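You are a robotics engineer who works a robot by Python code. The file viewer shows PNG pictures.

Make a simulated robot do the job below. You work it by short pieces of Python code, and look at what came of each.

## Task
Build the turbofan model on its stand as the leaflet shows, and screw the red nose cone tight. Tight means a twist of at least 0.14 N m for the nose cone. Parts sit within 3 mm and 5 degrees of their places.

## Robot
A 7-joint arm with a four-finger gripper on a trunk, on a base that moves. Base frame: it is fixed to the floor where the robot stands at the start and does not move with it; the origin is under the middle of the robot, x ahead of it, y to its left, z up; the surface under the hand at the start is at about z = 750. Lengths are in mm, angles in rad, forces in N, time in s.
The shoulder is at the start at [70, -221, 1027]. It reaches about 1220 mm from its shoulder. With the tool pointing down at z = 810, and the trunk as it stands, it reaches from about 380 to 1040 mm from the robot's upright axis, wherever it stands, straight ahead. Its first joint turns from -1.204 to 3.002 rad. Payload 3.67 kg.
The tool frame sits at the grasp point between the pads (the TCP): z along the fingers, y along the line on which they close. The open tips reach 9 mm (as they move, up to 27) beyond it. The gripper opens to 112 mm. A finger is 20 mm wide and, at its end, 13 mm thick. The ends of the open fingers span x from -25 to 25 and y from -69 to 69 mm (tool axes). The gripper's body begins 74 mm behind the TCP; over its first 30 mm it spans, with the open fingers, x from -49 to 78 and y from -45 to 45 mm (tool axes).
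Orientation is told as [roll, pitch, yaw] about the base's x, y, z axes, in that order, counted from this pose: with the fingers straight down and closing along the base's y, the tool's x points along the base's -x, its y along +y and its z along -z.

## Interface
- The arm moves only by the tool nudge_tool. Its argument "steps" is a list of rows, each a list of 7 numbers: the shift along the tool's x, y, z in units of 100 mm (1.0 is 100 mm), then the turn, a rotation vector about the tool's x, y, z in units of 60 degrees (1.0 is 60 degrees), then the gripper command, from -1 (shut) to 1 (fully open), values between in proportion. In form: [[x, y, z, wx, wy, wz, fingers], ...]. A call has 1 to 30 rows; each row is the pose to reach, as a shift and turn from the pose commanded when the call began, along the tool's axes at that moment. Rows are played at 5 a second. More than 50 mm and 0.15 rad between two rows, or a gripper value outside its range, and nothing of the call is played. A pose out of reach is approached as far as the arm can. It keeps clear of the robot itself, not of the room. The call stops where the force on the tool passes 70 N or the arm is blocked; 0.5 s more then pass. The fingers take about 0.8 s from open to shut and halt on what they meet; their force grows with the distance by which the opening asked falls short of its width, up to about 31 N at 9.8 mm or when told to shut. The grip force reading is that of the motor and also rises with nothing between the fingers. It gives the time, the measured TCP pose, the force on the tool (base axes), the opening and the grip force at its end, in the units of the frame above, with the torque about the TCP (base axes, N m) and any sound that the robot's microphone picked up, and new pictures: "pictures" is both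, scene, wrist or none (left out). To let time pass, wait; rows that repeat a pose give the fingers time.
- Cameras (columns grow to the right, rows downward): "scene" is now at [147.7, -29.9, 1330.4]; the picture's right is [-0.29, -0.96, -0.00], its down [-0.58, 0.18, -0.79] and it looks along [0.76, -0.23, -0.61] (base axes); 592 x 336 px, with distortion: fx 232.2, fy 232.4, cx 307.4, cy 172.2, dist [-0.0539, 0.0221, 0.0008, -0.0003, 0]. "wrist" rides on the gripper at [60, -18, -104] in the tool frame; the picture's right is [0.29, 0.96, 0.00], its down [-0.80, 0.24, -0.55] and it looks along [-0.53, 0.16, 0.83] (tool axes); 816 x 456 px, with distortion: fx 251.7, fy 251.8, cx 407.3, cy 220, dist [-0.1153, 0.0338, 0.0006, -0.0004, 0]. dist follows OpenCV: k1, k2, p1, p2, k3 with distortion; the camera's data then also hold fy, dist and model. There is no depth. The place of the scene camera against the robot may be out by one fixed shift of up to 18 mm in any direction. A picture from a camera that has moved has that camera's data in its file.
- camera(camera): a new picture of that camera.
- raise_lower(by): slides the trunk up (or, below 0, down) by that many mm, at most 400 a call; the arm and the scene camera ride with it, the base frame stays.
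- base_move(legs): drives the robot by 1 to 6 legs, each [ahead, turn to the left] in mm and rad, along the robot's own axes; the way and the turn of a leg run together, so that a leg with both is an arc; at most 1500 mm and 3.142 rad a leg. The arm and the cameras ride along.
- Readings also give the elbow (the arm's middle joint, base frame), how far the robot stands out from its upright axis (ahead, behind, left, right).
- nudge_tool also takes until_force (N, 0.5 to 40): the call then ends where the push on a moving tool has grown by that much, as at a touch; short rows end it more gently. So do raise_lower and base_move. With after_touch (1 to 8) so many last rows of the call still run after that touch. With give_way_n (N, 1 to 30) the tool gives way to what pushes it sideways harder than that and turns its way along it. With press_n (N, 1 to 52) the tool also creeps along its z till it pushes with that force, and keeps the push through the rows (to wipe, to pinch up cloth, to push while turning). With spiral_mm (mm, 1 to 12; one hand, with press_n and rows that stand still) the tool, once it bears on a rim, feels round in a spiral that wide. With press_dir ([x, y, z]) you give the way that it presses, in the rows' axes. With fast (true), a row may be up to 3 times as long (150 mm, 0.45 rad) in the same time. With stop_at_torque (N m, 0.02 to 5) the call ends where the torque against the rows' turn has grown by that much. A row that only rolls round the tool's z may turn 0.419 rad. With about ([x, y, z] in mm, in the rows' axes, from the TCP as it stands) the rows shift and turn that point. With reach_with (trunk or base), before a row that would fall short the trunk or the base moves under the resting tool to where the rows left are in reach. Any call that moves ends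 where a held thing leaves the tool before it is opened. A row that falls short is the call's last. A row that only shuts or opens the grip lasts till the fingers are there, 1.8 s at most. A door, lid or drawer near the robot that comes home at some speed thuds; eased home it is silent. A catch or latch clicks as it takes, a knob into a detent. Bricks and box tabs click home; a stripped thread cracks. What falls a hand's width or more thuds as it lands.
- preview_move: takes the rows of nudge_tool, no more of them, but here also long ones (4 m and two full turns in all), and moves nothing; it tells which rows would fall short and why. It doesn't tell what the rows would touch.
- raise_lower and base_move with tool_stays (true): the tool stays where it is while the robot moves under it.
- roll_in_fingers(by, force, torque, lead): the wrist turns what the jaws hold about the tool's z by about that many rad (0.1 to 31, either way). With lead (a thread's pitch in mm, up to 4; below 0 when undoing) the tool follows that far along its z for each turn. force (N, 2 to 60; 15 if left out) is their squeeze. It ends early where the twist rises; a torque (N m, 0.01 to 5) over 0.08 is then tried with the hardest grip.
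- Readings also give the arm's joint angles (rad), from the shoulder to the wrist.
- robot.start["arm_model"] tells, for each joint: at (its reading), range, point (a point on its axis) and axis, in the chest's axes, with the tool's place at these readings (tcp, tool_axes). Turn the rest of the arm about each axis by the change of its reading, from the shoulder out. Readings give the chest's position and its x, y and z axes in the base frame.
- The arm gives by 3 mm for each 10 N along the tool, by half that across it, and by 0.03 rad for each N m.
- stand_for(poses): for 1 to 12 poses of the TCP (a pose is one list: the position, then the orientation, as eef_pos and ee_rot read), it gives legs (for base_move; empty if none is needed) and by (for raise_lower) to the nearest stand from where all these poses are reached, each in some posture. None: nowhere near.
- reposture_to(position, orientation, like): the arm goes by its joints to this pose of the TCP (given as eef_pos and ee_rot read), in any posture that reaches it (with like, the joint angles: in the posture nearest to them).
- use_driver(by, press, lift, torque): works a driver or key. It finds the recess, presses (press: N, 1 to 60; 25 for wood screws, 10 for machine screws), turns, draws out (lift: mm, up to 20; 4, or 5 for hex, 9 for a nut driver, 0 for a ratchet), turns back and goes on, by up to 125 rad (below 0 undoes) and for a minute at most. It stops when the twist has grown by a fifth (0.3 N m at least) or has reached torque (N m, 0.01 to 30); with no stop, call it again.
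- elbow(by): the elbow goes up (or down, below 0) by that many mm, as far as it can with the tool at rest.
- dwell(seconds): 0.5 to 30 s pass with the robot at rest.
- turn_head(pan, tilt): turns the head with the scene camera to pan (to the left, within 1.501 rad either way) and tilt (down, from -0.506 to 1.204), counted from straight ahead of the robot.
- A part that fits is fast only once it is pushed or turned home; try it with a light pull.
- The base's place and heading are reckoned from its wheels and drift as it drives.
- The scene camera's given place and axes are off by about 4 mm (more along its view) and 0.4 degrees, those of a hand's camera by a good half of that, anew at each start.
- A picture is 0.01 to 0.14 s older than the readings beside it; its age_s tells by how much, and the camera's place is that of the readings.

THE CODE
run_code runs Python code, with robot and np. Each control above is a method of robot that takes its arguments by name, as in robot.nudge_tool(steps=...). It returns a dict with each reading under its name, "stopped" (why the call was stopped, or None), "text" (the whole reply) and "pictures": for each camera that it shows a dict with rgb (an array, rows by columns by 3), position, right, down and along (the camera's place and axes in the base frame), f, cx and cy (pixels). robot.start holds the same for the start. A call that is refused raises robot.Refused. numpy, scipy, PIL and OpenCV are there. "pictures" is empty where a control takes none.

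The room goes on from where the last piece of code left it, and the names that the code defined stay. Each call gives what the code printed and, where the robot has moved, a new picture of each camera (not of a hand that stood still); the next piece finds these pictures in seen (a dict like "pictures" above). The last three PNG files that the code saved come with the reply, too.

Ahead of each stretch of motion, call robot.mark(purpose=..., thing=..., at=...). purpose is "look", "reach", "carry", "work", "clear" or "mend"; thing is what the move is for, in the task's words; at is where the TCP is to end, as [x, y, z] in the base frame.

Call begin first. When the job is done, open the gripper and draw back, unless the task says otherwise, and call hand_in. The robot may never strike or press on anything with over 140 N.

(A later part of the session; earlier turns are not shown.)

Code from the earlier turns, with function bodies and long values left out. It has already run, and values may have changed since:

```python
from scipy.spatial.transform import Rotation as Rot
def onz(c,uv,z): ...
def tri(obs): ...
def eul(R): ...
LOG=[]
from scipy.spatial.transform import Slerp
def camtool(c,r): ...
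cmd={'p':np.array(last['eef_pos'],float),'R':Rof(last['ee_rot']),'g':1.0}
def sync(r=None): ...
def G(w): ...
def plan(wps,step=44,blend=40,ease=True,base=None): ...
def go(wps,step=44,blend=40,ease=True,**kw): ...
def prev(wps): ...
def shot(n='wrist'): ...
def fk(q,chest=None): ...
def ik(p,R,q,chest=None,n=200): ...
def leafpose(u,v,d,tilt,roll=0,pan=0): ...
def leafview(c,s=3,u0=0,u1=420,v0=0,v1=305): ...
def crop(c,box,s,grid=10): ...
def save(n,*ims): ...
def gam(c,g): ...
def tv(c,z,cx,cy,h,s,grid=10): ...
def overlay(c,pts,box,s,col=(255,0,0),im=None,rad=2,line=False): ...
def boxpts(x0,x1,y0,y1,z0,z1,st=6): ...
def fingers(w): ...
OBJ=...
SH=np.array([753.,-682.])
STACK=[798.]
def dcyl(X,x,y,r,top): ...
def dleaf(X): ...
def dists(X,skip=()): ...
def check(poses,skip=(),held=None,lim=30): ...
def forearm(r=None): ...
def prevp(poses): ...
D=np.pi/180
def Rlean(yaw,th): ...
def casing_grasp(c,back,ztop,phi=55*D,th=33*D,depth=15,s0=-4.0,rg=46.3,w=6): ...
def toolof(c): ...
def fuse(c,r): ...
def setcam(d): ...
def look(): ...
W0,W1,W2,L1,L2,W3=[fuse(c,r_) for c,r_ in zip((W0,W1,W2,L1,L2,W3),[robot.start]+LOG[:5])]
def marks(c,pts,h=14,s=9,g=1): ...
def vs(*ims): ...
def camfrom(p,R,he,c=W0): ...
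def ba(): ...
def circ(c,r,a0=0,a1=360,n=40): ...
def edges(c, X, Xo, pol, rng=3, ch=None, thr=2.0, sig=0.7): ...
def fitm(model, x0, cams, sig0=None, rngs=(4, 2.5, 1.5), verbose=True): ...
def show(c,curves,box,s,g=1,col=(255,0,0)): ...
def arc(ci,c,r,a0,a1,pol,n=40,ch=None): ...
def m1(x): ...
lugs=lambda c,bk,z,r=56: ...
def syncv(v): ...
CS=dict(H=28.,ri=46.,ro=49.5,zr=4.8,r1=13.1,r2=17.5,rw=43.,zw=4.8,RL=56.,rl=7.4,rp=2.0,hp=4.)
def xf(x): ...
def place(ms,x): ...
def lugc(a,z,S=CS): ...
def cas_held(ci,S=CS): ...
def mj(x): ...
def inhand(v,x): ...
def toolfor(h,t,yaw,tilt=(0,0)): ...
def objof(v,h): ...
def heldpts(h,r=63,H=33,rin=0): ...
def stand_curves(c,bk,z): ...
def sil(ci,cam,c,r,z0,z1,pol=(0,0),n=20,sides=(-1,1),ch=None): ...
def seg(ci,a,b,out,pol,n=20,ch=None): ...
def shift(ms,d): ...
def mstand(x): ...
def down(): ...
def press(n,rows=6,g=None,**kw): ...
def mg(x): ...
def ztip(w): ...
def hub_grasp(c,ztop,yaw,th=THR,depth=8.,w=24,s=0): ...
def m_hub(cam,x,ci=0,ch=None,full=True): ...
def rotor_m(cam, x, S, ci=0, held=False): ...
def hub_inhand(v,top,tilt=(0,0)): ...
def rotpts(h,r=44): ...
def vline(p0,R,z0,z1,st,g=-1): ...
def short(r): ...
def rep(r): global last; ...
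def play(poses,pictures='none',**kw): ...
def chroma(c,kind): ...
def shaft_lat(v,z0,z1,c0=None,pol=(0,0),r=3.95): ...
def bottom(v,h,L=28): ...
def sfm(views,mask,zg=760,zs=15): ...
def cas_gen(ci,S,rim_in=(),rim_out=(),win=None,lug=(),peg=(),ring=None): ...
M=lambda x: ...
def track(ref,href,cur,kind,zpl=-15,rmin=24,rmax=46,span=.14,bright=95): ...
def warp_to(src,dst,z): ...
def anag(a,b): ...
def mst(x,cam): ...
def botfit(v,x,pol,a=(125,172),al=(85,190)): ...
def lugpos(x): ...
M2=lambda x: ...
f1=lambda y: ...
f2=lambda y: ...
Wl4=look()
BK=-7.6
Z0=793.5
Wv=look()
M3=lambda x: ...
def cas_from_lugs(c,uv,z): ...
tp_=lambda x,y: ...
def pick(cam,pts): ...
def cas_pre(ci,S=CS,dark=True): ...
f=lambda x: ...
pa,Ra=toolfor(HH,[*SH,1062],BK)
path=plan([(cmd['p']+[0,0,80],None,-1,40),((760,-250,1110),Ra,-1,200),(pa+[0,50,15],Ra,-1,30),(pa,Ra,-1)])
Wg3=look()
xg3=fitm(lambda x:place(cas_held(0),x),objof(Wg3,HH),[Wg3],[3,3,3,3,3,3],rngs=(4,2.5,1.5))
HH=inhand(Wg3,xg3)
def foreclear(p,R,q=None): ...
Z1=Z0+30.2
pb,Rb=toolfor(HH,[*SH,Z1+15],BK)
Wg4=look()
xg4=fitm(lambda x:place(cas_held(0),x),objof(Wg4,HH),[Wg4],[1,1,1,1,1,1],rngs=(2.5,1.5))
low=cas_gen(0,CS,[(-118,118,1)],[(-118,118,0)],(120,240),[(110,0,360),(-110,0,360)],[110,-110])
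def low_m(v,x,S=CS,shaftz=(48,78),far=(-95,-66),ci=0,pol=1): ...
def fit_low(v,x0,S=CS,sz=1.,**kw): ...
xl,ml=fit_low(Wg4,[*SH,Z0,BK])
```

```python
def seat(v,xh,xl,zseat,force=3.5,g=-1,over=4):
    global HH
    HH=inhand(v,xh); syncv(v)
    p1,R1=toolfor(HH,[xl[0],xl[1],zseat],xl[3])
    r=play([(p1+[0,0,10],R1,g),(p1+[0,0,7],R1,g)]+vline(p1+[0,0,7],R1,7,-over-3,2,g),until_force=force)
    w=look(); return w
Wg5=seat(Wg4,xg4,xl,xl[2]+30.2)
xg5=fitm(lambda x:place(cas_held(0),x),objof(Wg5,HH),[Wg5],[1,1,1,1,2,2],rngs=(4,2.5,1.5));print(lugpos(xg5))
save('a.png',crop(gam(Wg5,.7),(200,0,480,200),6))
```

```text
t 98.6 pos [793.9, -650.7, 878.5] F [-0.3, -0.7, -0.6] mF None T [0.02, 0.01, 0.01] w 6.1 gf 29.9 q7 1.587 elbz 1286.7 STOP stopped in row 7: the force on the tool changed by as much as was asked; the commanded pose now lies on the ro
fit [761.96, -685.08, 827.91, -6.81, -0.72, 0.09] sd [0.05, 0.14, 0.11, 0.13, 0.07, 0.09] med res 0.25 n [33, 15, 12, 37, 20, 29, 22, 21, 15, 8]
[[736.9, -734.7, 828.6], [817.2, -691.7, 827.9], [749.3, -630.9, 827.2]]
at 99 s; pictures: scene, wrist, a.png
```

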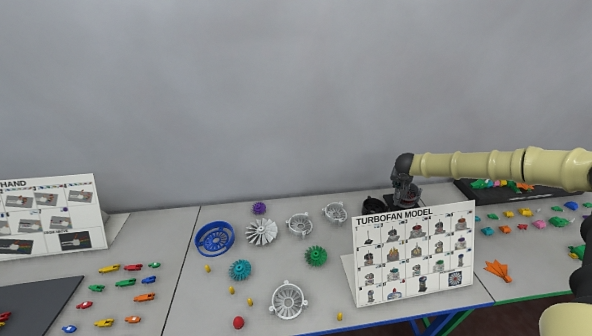

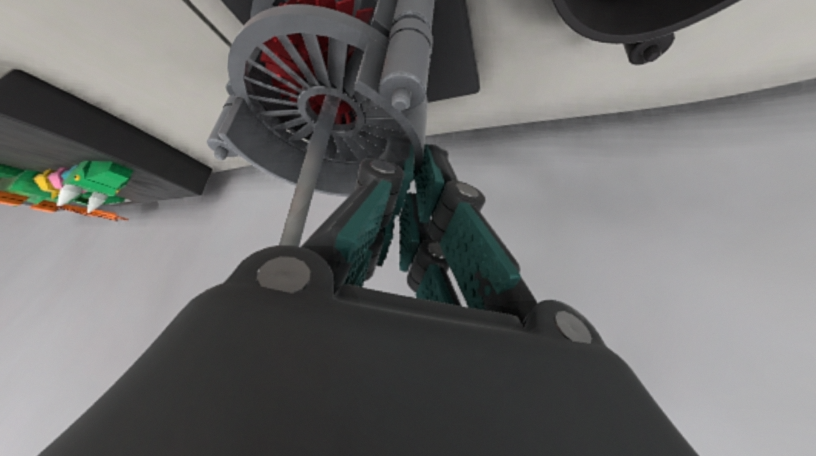

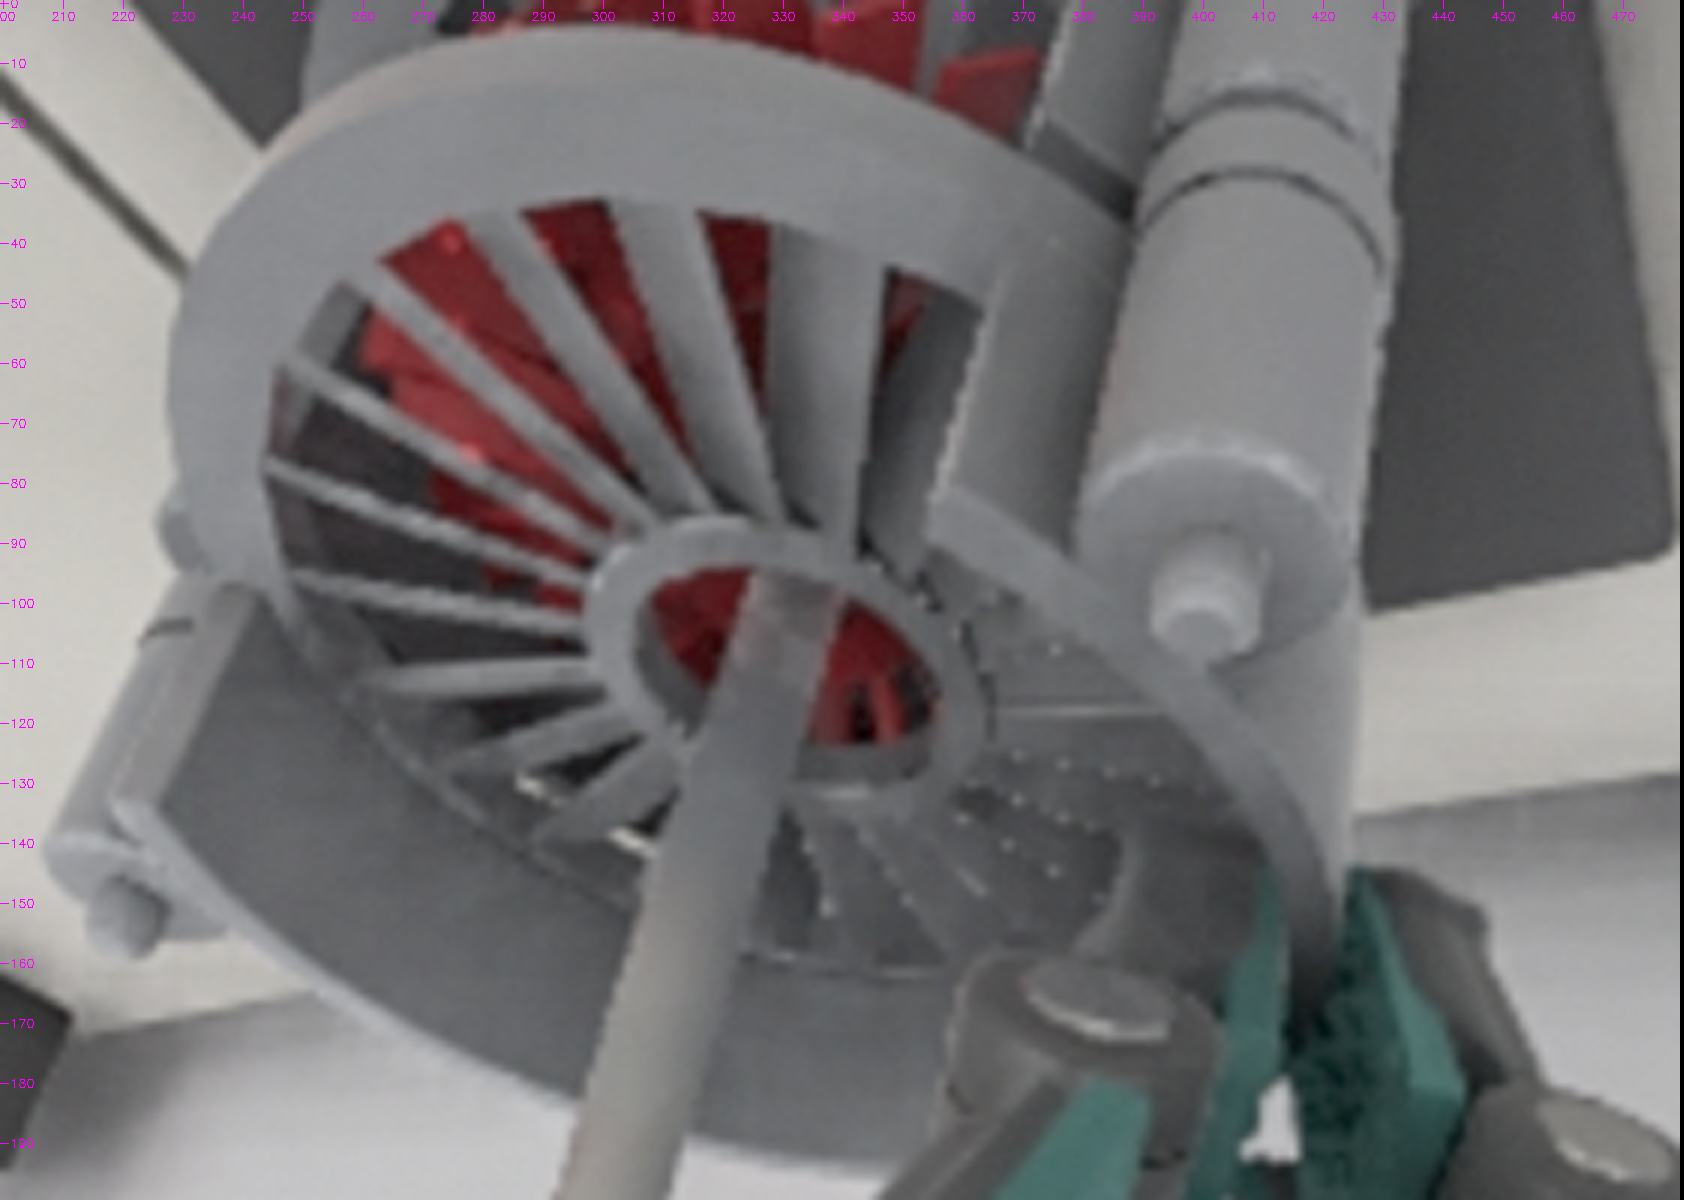

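```python
def low_m2(v,x,S=CS,ci=0):
    H=S['H'];R,t=xf([*x[:4],0,0])
    o=[arc(ci,(0,0,H),S['ro'],-74,-62,1,10),arc(ci,lugc(110,H,S),S['rl'],95,175,1,14),arc(ci,(0,0,H),S['ro'],120,127,1,5),arc(ci,lugc(-110,H,S),7.9,-185,-140,1,8),arc(ci,(0,0,S['zw']),S['ro'],205,218,-1,6)]
    zs=v['position'][2]
    return place(o,[*x[:4],0,0])+sil(ci,v,x[:2],3.95,zs-34,zs-8,(1,1))+sil(ci,v,(R@lugc(110,0,S)+t)[:2],8.0,x[2]+H-14,x[2]+H-3,(0,-1),8)
xl5=fitm(lambda x:low_m2(Wg5,x),[760,-684.5,xg5[2]-34.7,-7.5],[Wg5],[3,3,.4,1.],rngs=(4,3,2,1.5))
print(np.array(lugpos([*xl5,0,0]))-np.array(lugpos(xg5)))
save('a.png',show(Wg5,[m[1] for m in low_m2(Wg5,xl5)],(200,0,460,250),6,.7))
print(Wg4['tp'],Wg5['tp'],toolfor(inhand(Wg4,xg4),[xl[0],xl[1],827.9],xl[3])[0],eul(Wg4['tR'])*1000,eul(Wg5['tR'])*1000,eul(toolfor(inhand(Wg4,xg4),[xl[0],xl[1],827.9],xl[3])[1])*1000)
for r_ in LOG[-2:]: print(fk(r_['joint angles'],[0.2,-.7,1246.8])[0],r_['joint angles'],r_['eef_pos'])
```

```text
fit [759.97, -685.07, 793.22, -8.11] sd [0.07, 0.1, 0.26, 0.09] med res 0.26 n [6, 12, 3, 8, 4, 12, 11, 7, 8]
[[ -3.1   0.6 -35.4]
 [ -2.1  -1.2 -34.7]
 [ -0.8   0.3 -34. ]]
[ 791.  -652.8  889.7] [ 793.2 -651.1  878. ] [ 790.3 -651.2  878.5] [  63.9 -617.5 -795.8] [  70.9 -625.4 -790.8] [  68.1 -620.  -795. ]
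[ 791.1 -652.8  894.1] [1.904, 1.196, 0.784, 1.649, -2.19, -0.897, 1.562] [791.8, -653.0, 890.2]
[ 792.9 -650.3  882.6] [1.887, 1.187, 0.777, 1.644, -2.213, -0.871, 1.587] [793.9, -650.7, 878.5]
at 99 s; pictures: a.png
```

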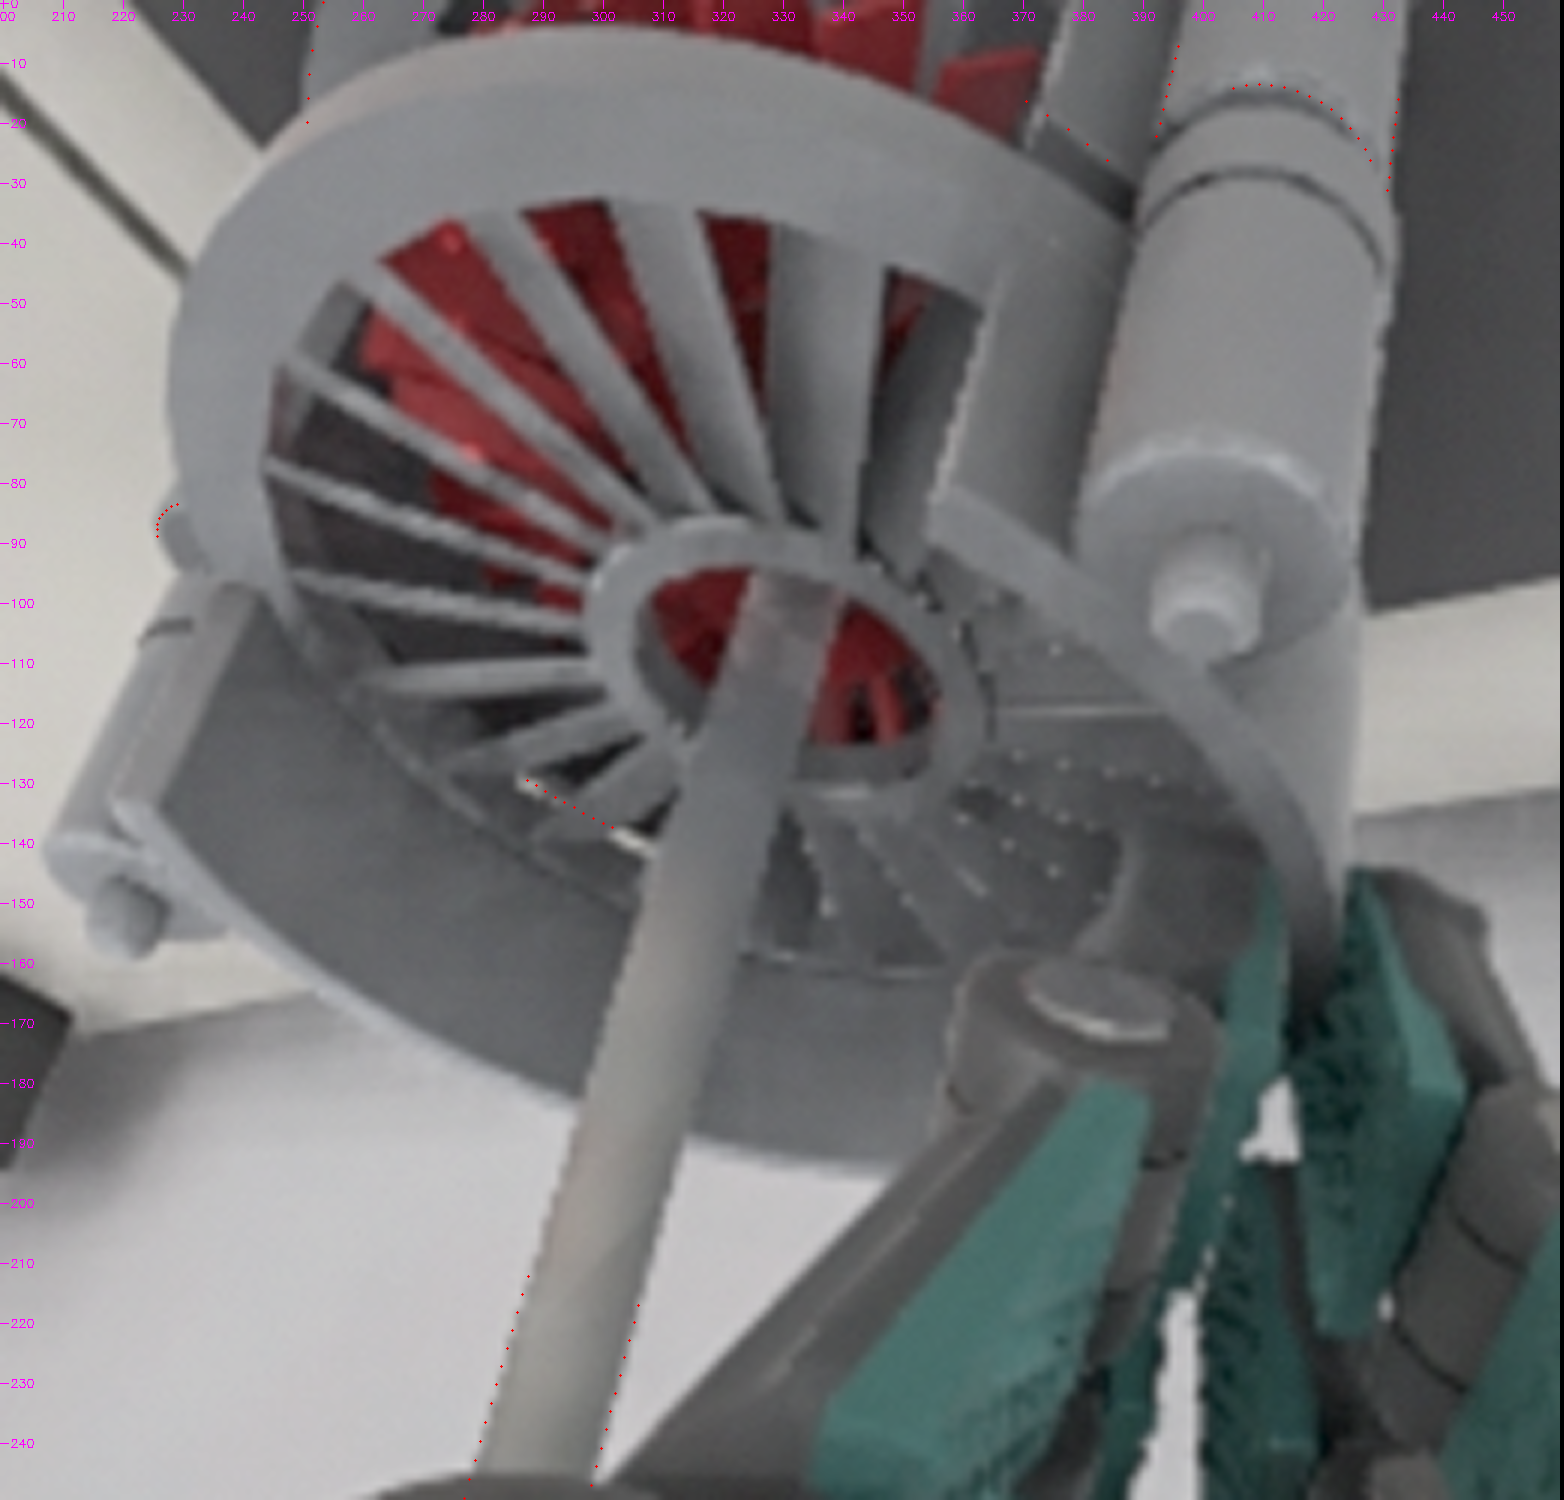

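```python
def slide_in(v,xh,xl,n=3,g=-1,hold=4):
    global HH
    HH=inhand(v,xh); syncv(v)
    p1,R1=toolfor(HH,[xl[0],xl[1],xh[2]],xl[3]); p0,R0_=cmd['p'],cmd['R']; sl=Slerp([0,1],Rot.from_matrix([R0_,R1]))
    poses=[(p0+(p1-p0)*u,sl(u).as_matrix(),g) for u in(.33,.67,1)]+[(p1,R1,g)]*hold
    r=play(poses,press_n=n,press_dir=down())
    return look()
robot.mark(purpose='work',thing='second grey casing',at=(cmd['p']-[2,0,4.5]).tolist())
Wg6=slide_in(Wg5,xg5,xl5)
xg6=fitm(lambda x:place(cas_held(0),x),objof(Wg6,HH),[Wg6],[1,1,1,1,2,2],rngs=(4,2.5,1.5));print(lugpos(xg6))
save('a.png',crop(gam(Wg6,.7),(200,0,480,200),6))
```

```text
t 100.1 pos [791.8, -651.5, 877.7] F [-0.5, 0.2, 2.0] mF [0.59, 0.62, 2.72] T [-0.02, -0.1, 0.03] w 6.1 gf 30.3 q7 1.606 elbz 1285.4 
fit [759.19, -683.98, 827.73, -7.89, -0.18, 0.35] sd [0.04, 0.13, 0.1, 0.1, 0.06, 0.08] med res 0.24 n [34, 15, 11, 38, 24, 27, 22, 22, 16, 11]
[[733.2, -733.2, 828.0], [814.3, -691.6, 827.4], [747.5, -629.6, 827.6]]
at 100 s; pictures: scene, wrist, a.png
```

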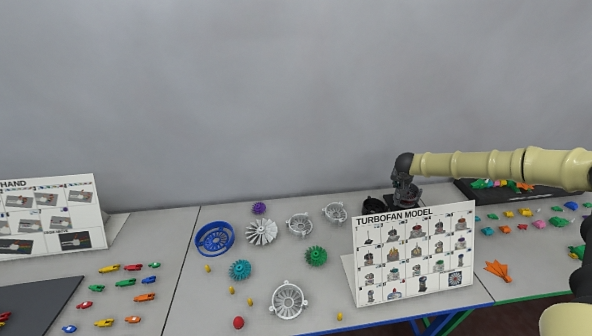

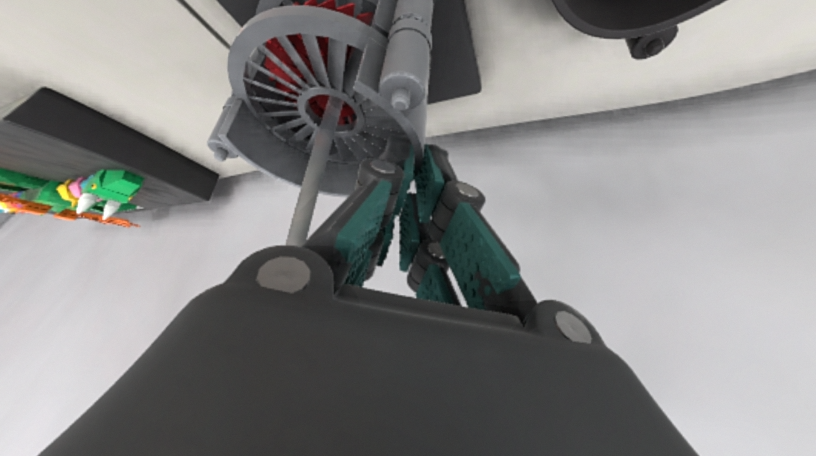

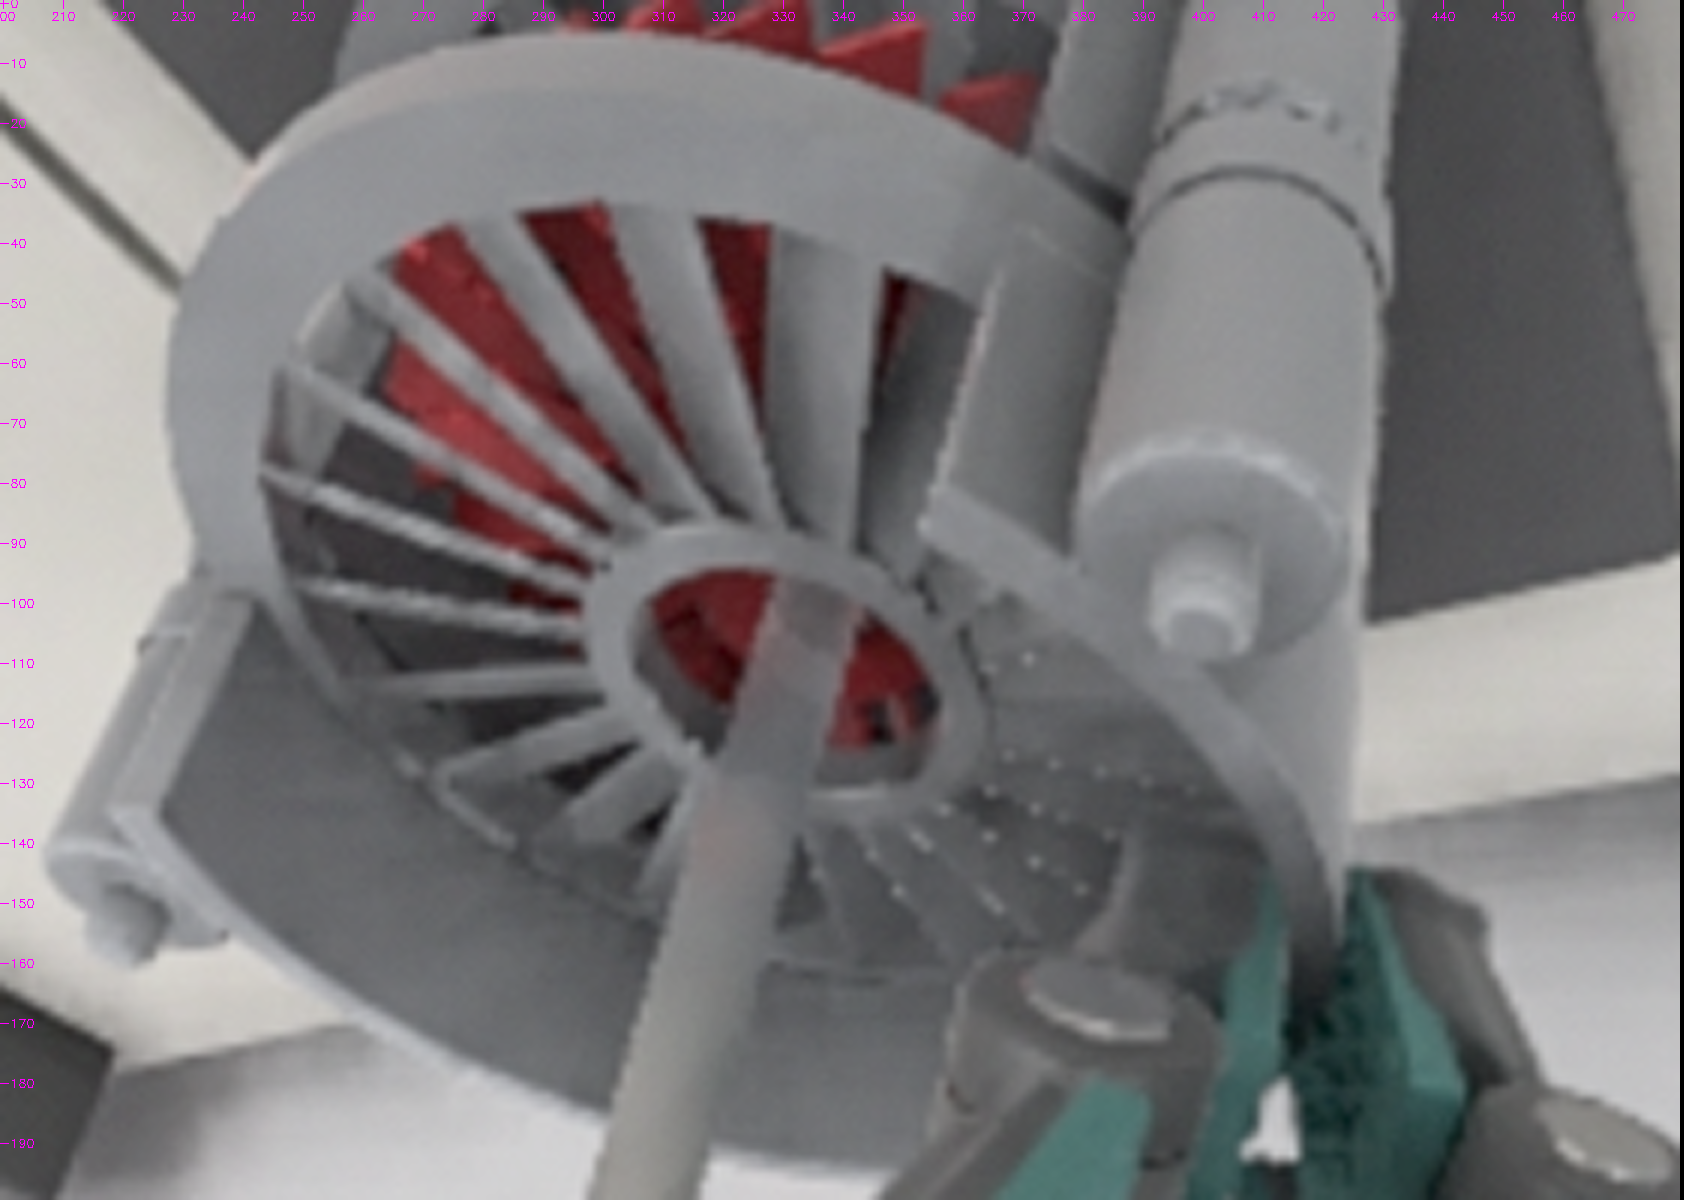

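```python
def low_m2(v,x,S=CS,ci=0,extra=True):
    H=S['H'];R,t=xf([*x[:4],0,0])
    o=[arc(ci,(0,0,H),S['ro'],120,125,1,5),arc(ci,(0,0,S['zw']),S['ro'],205,218,-1,6)]
    zs=v['position'][2]
    # wall end faces at the window
    for a,rr,pl in((126,S['ro'],0),(-126,S['ri'],0)): pass
    return place(o,[*x[:4],0,0])+sil(ci,v,x[:2],3.95,zs-34,zs-8,(1,1))+sil(ci,v,(R@lugc(110,0,S)+t)[:2],8.0,x[2]+H-14,x[2]+H-3,(0,-1),8)
xl6=fitm(lambda x:low_m2(Wg6,x),[759.5,-684.5,793.2,-8.1],[Wg6],[3,3,.3,.3],rngs=(3,2,1.5))
print(np.array(lugpos([*xl6,0,0]))-np.array(lugpos(xg6)))
im=anag(Wg5['rgb'],Wg6['rgb'])
save('a.png',show(Wg6,[m[1] for m in low_m2(Wg6,xl6)]+[m[1] for m in place(low,[*xl6,0,0])],(220,0,460,150),7,.7))
save('b.png',crop(gam(Wg5,.7),(360,0,440,50),10),crop(gam(Wg6,.7),(360,0,440,50),10))
```

```text
fit [759.66, -684.49, 793.3, -7.99] sd [0.09, 0.13, 0.24, 0.11] med res 0.14 n [5, 2, 10, 7, 7, 8]
[[  0.3  -0.4 -34.7]
 [  0.5  -0.6 -34.1]
 [  0.6  -0.5 -34.3]]
at 100 s; pictures: a.png, b.png
```

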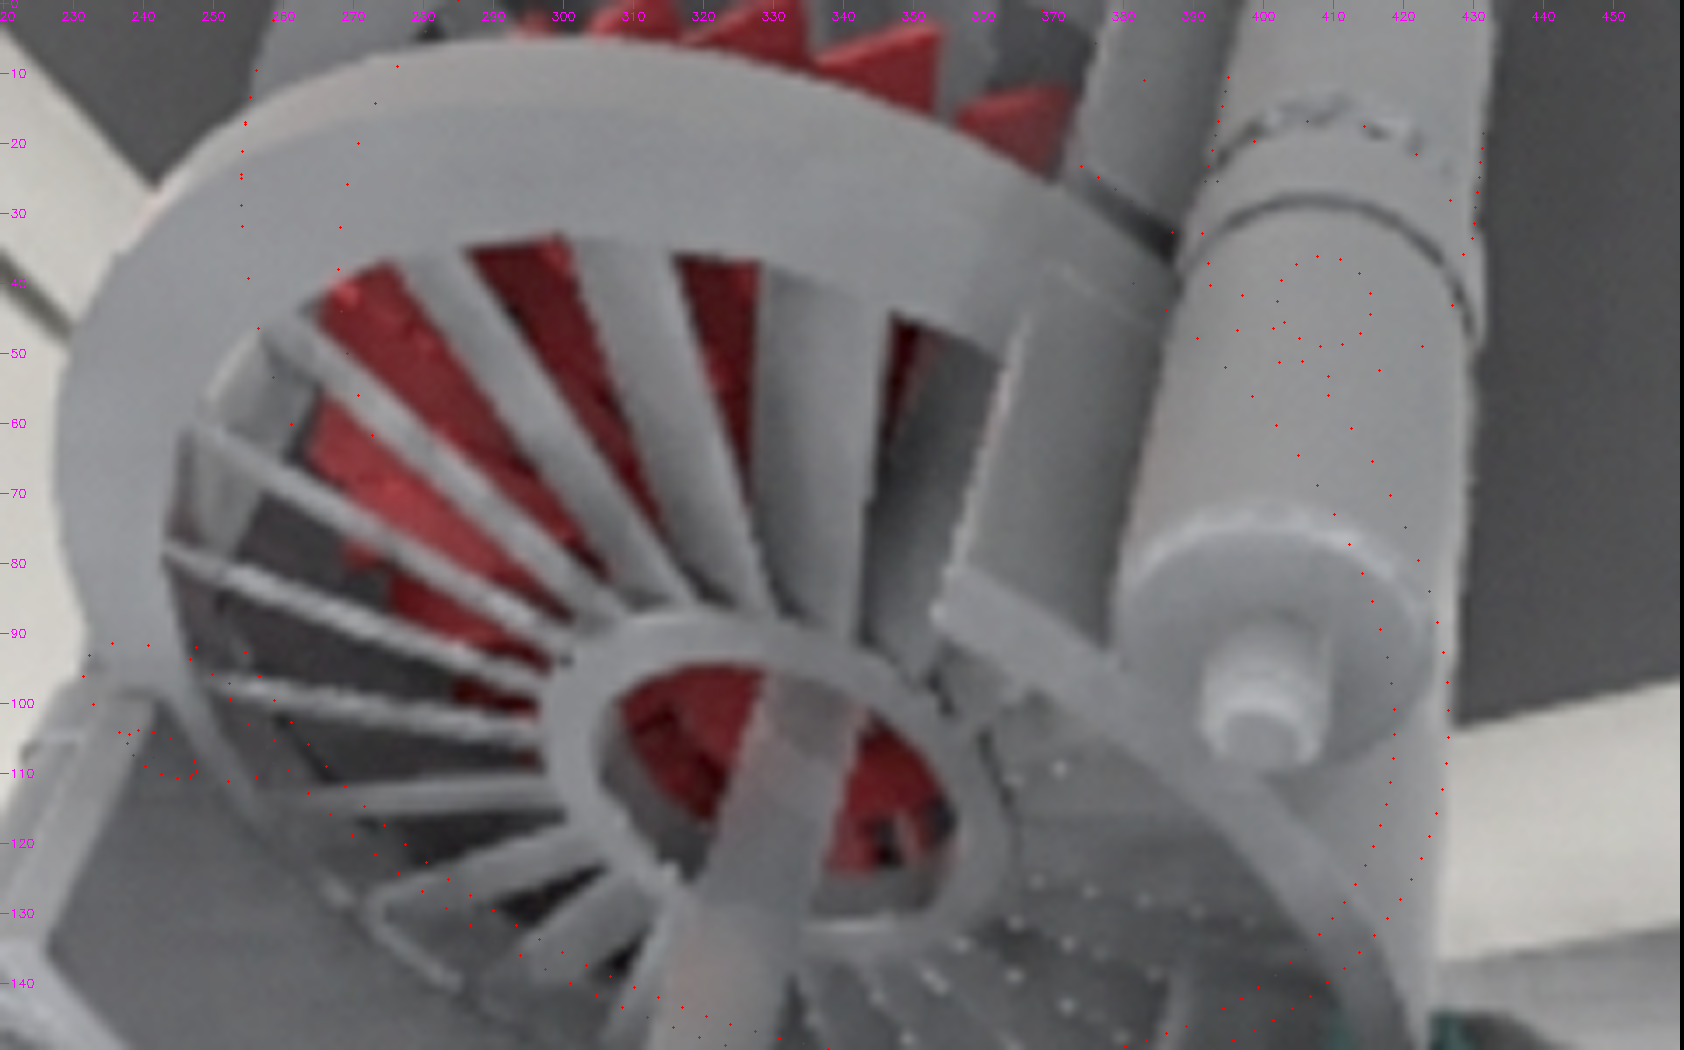

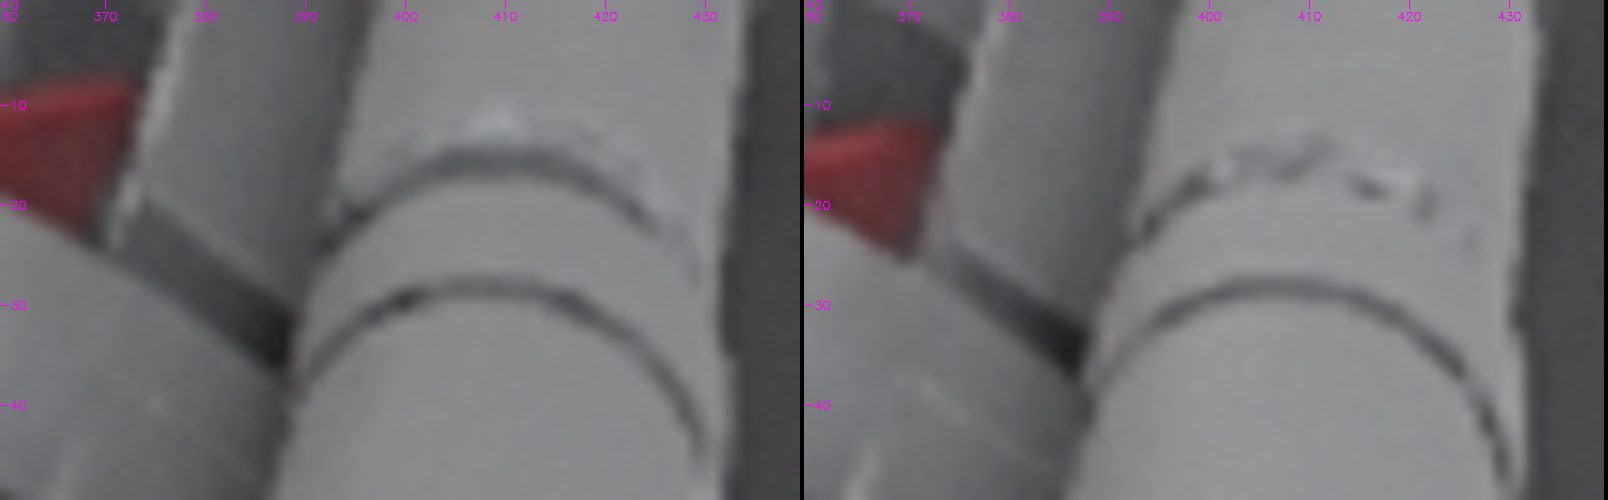

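```python
syncv(Wg6)
r=press(5,rows=2,spiral_mm=2)
Wg7=look()
xg7=fitm(lambda x:place(cas_held(0),x),objof(Wg7,HH),[Wg7],[1,1,1,1,2,2],rngs=(5,4,2.5,1.5));print(lugpos(xg7))
save('a.png',crop(gam(Wg7,.7),(200,0,480,200),6))
```

```text
t 103.7 pos [791.8, -652.6, 872.4] F [-0.3, 0.3, 2.1] mF [0.31, 0.05, 3.28] T [0.05, -0.03, 0.01] w 6.1 gf 30.3 q7 1.618 elbz 1286.2 STOP stopped in row 2: it sank and bears again, or is held from two sides; the commanded pose is now the measured o
    {'the tool went since the first touch': [0.7, -1.8, -5.5]}
fit [759.25, -685.54, 822.73, -8.21, -0.38, 0.39] sd [0.04, 0.13, 0.1, 0.11, 0.07, 0.08] med res 0.25 n [34, 16, 15, 38, 25, 25, 22, 21, 16, 11]
[[732.9, -734.6, 823.2], [814.3, -693.5, 822.4], [747.9, -631.1, 822.4]]
at 104 s; pictures: scene, wrist, a.png
```

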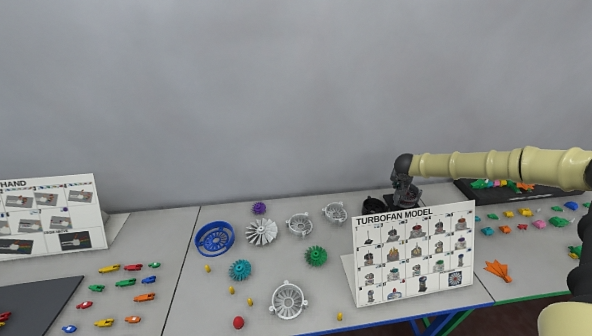

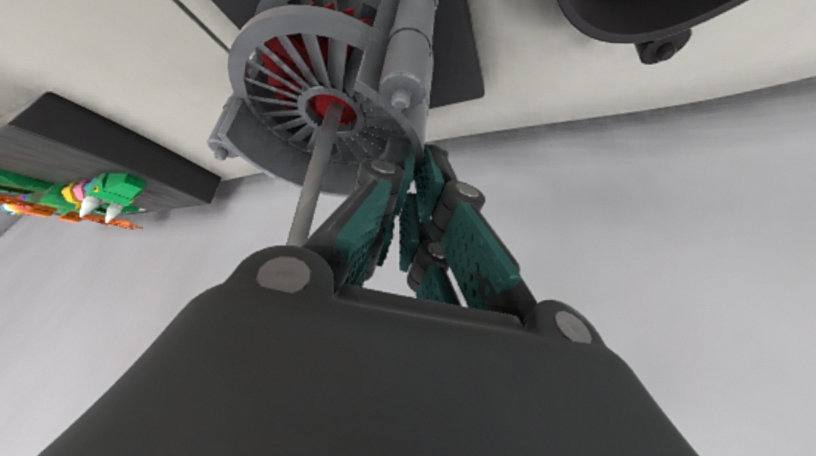

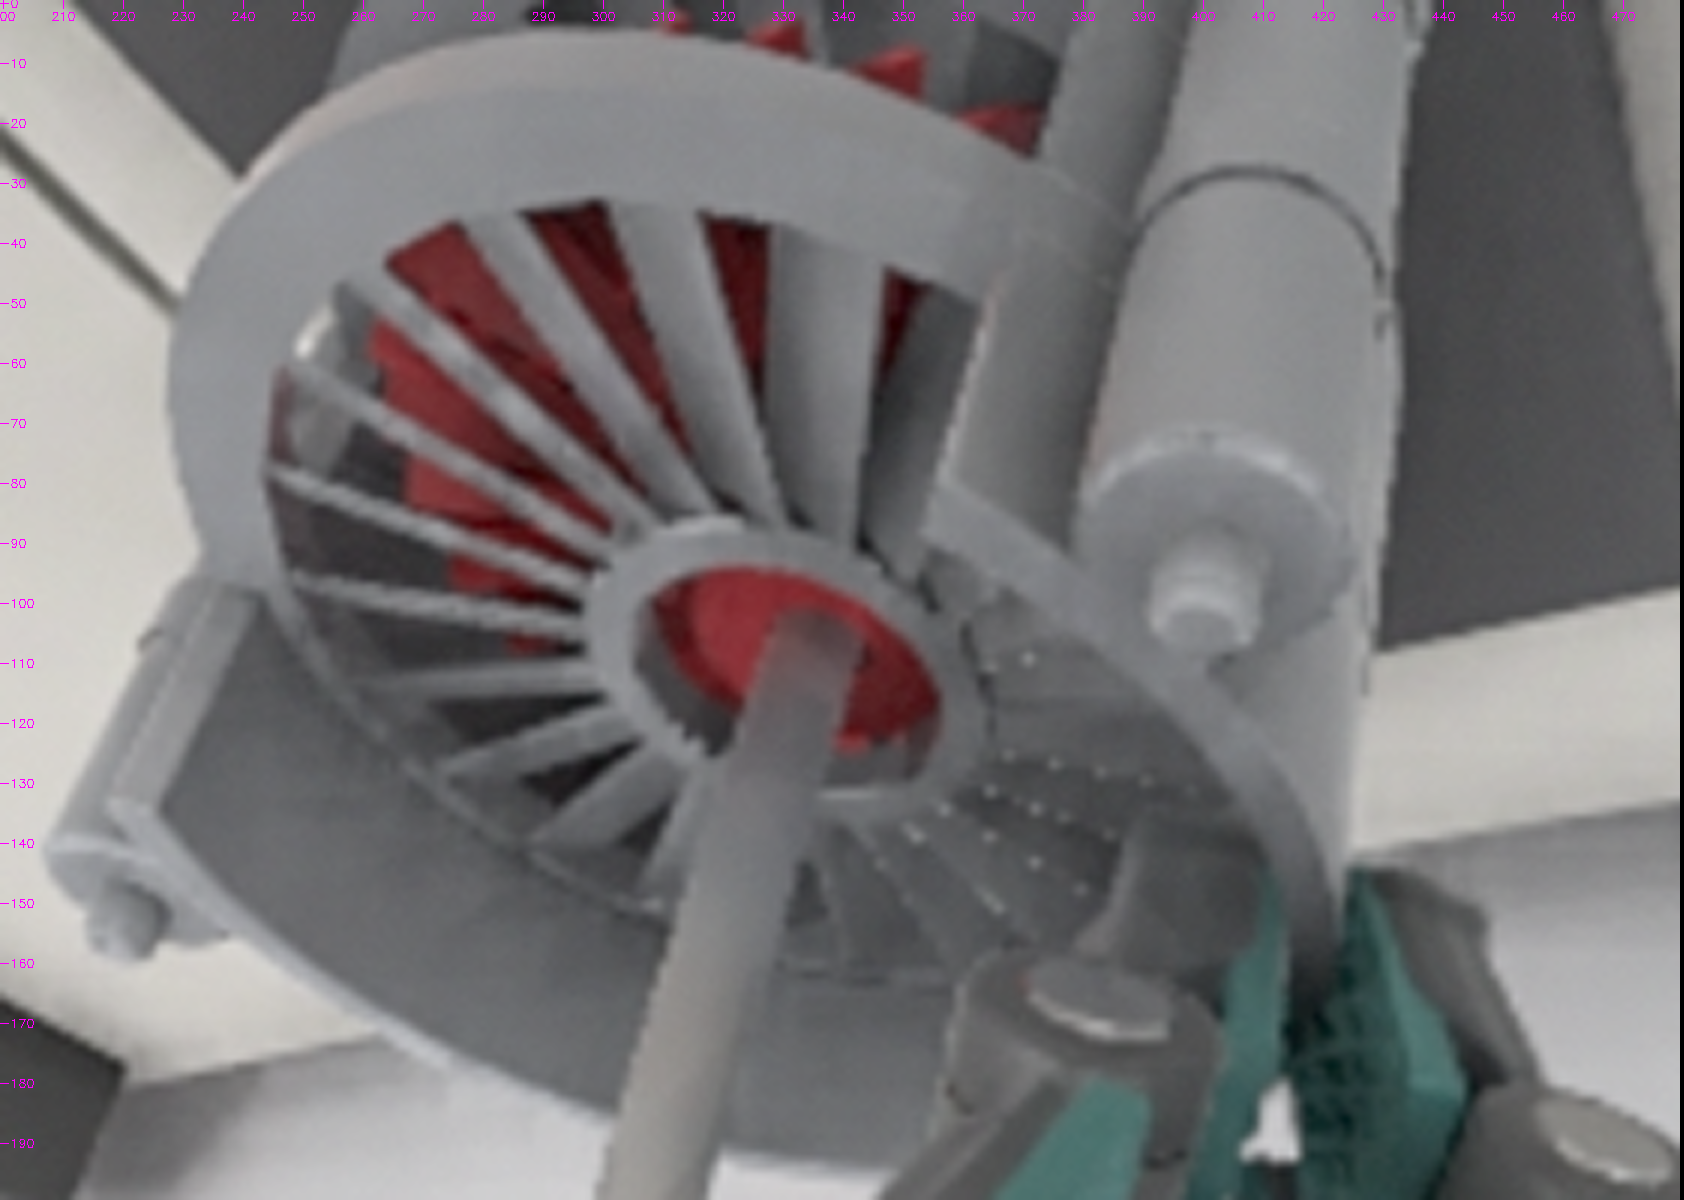

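```python
SH[:]=[759.1,-684.8];BK=-8.1;Z0=793.;STACK[0]=858;CS['hp']=4.8
print('orange',*tri([(W1,(156.6,70.6)),(W2,(345.2,85.2)),(Wv,(265.5,12)),(Wl4,(221,53))]))
save('a.png',marks(Wv,[(265.5,12)],20,10),marks(Wl4,[(221,53)],20,10))
OBJ['orange']=(624,-683,42,30);OBJ['black']=(760,-530,63,50);OBJ['sleeve']=(666,-442,12,48)
print(onz(W2,[(434.5,65)],770))
for az in (85,75,68,60):
    pg,Rg=hub_grasp((624,-683),779,(az-180)*D,depth=8.5)
    print(az,end=' ');check([(pg,Rg,G(40))],lim=50,skip=('orange',));foreclear(pg,Rg)
```

```text
orange [ 623.9 -683.2  779.1] [array([-0.2, -0.1]), array([0.1, 0.2]), array([0.3, 0.4]), array([-0.9, -1.3])]
[ 668.4 -545.2  770. ]
85 clear: {'table': (22, 0.0), 'stack': (30, 0.0), 'p6': (49, 0.0)} wrist-shoulder 702 702 rows 1
forearm-leaflet predicted -14 elbow [ 285.7 -696.4 1259.3]
75 clear: {'table': (22, 0.0), 'stack': (25, 0.0), 'p6': (40, 0.0), 'black': (49, 0.0)} wrist-shoulder 724 724 rows 1
forearm-leaflet predicted 1 elbow [ 304.6 -687.5 1258.4]
68 clear: {'table': (22, 0.0), 'stack': (18, 0.0), 'p6': (40, 0.0), 'black': (37, 0.0)} wrist-shoulder 741 741 rows 1
forearm-leaflet predicted 10 elbow [ 315.9 -681.7 1256.9]
60 clear: {'table': (22, 0.0), 'stack': (10, 0.0), 'p6': (40, 0.0), 'black': (28, 0.0)} wrist-shoulder 760 760 rows 1
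forearm-leaflet predicted 20 elbow [ 327.1 -675.6 1254.3]
at 104 s; pictures: a.png
```

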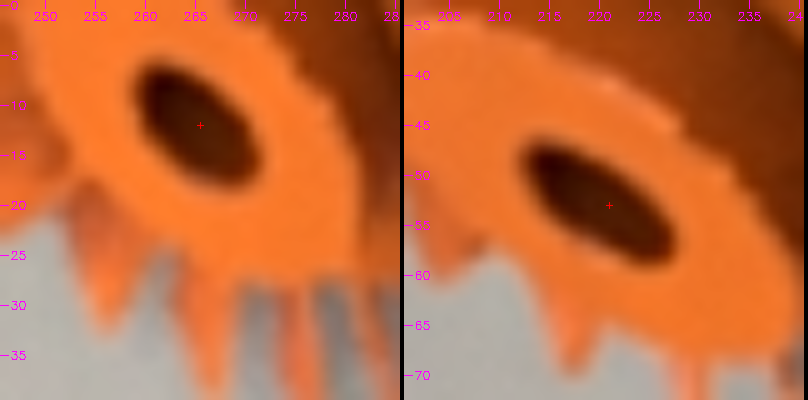

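```python
def elbow_scan(p,R,chest=None,q=None):
    q=ik(p,R,last['joint angles'] if q is None else q,chest)[0]
    for k in range(8):
        a,Ra,pts,ax=fk(q,chest); print('  elbow',pts[3],'clear',round(dleaf(np.linspace(pts[3],pts[5],40)).min()-48),'q',q.round(2).tolist())
        J=np.r_[np.cross(ax,a-pts).T/300,ax.T]; n=np.linalg.svd(J)[2][-1]
        s=np.sign(fk(q+.01*n,chest)[2][3][2]-pts[3][2]); q=ik(p,R,q+.22*s*n,chest)[0]
pg,Rg=hub_grasp((624,-683),779,(70-180)*D,depth=8.5)
elbow_scan(pg,Rg);print();elbow_scan(pg,Rg,[0,-.7,1367])
print()
pg2,Rg2=hub_grasp((624,-683),779,(100)*D,depth=8.5);check([(pg2,Rg2,G(40))],lim=60,skip=('orange',));elbow_scan(pg2,Rg2)
```

```text
elbow [ 311.7 -683.9 1255.7] clear 7 q [1.73, 1.14, 0.8, 1.64, -2.02, -1.52, 2.55]
  elbow [ 329.1 -673.  1281.4] clear 17 q [1.83, 1.09, 0.64, 1.64, -1.96, -1.45, 2.58]
  elbow [ 350.1 -657.1 1309.1] clear 27 q [1.91, 1.02, 0.48, 1.64, -1.89, -1.37, 2.61]
  elbow [ 374.7 -634.9 1337.3] clear 38 q [1.98, 0.94, 0.34, 1.64, -1.81, -1.28, 2.64]
  elbow [ 402.2 -605.9 1364. ] clear 47 q [2.02, 0.85, 0.2, 1.64, -1.73, -1.18, 2.66]
  elbow [ 431.2 -570.5 1386.4] clear 56 q [2.04, 0.74, 0.08, 1.64, -1.64, -1.06, 2.68]
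  elbow [ 460.2 -529.9 1402.7] clear 63 q [2.05, 0.63, -0.03, 1.64, -1.54, -0.95, 2.68]
  elbow [ 487.5 -486.4 1411.7] clear 68 q [2.03, 0.52, -0.13, 1.64, -1.43, -0.83, 2.67]

  elbow [ 361.8 -651.4 1321.7] clear 32 q [1.5, 1.02, 0.81, 1.47, -2.02, -1.35, 2.63]
  elbow [ 384.  -637.3 1344.2] clear 41 q [1.59, 0.97, 0.65, 1.47, -1.95, -1.28, 2.66]
  elbow [ 408.8 -618.  1366.4] clear 50 q [1.66, 0.9, 0.49, 1.47, -1.87, -1.2, 2.69]
  elbow [ 435.6 -592.9 1386.9] clear 57 q [1.72, 0.82, 0.35, 1.47, -1.78, -1.1, 2.72]
  elbow [ 463.2 -562.  1404.1] clear 64 q [1.75, 0.73, 0.21, 1.47, -1.68, -1.0, 2.73]
  elbow [ 490.3 -526.1 1416.3] clear 70 q [1.77, 0.63, 0.08, 1.47, -1.58, -0.9, 2.74]
  elbow [ 515.3 -487.  1422.6] clear 75 q [1.78, 0.53, -0.04, 1.47, -1.47, -0.79, 2.74]
  elbow [ 536.9 -446.8 1422.8] clear 78 q [1.77, 0.44, -0.14, 1.47, -1.34, -0.69, 2.71]

clear: {'table': (22, 0.0), 'stack': (28, 0.0)} wrist-shoulder 882 882 rows 1
  elbow [ 260.6 -707.  1228.1] clear 30 q [1.61, 1.25, 0.87, 1.14, -0.56, -1.37, -2.24]
  elbow [ 273.1 -702.2 1244.1] clear 33 q [1.71, 1.22, 0.7, 1.14, -0.48, -1.35, -2.28]
  elbow [ 288.5 -695.1 1261. ] clear 35 q [1.79, 1.18, 0.54, 1.14, -0.38, -1.32, -2.34]
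  elbow [ 306.9 -685.2 1278.2] clear 39 q [1.86, 1.13, 0.38, 1.14, -0.27, -1.3, -2.4]
  elbow [ 328.4 -672.1 1294.6] clear 42 q [1.9, 1.06, 0.24, 1.14, -0.15, -1.29, -2.47]
  elbow [ 352.2 -655.8 1308.8] clear 46 q [1.92, 0.99, 0.1, 1.14, -0.01, -1.28, -2.55]
  elbow [ 377.8 -636.3 1319.6] clear 50 q [1.93, 0.92, -0.02, 1.14, 0.13, -1.29, -2.63]
  elbow [ 404.1 -614.1 1326.2] clear 54 q [1.92, 0.85, -0.14, 1.14, 0.27, -1.3, -2.71]
at 104 s; pictures: none, as the robot has not moved
```

```python
sync();p=cmd['p'].copy();R=cmd['R']
robot.mark(purpose='clear',thing='second grey casing',at=(p+[-45,40,60]).tolist())
path=[(p,R,G(18))]+plan([(p+[0,0,35],R,G(20),12),(p+[-45,40,60],Rlean(-1.05,38*D),G(30))],step=30)
check(path,skip=('stack',),lim=30)
r=play(path)
Wv=look()
robot.mark(purpose='reach',thing='orange rotor',at=pg.tolist())
r=robot.elbow(by=130);rep(r);print(r['elbow'],forearm())
xv=fitm(M3,[*SH,Z0+30,BK,0,0],[Wv],[2,2,2,1,1,1],rngs=(4,3,2,1.5));print(lugpos(xv))
save('a.png',show(Wv,[m[1] for m in M3(xv)],(250,0,540,190),5,.7))
```

```text
clear: {'shaft': (5, 0.0)} wrist-shoulder 680 738 rows 7
t 105.7 pos [746.7, -613.8, 932.1] F [-0.8, -0.7, 0.0] mF None T [0.0, -0.01, 0.02] w 30.4 gf 0.0 q7 1.881 elbz 1311.3 
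t 107.5 pos [746.9, -613.8, 930.3] F [0.4, 0.5, -0.1] mF None T [0.0, -0.04, 0.0] w 30.4 gf 0.1 q7 2.086 elbz 1431.5 
[349.4, -617.4, 1431.5] (114, 167)
fit [758.8, -685.43, 823.15, -8.41, 0.09, 0.51] sd [0.11, 0.19, 0.14, 0.12, 0.11, 0.11] med res 0.23 n [50, 16, 14, 25, 13, 13, 16, 16, 9]
[[732.3, -734.4, 823.3], [813.8, -693.6, 822.6], [747.6, -630.9, 823.3]]
at 108 s; pictures: scene, wrist, a.png
```

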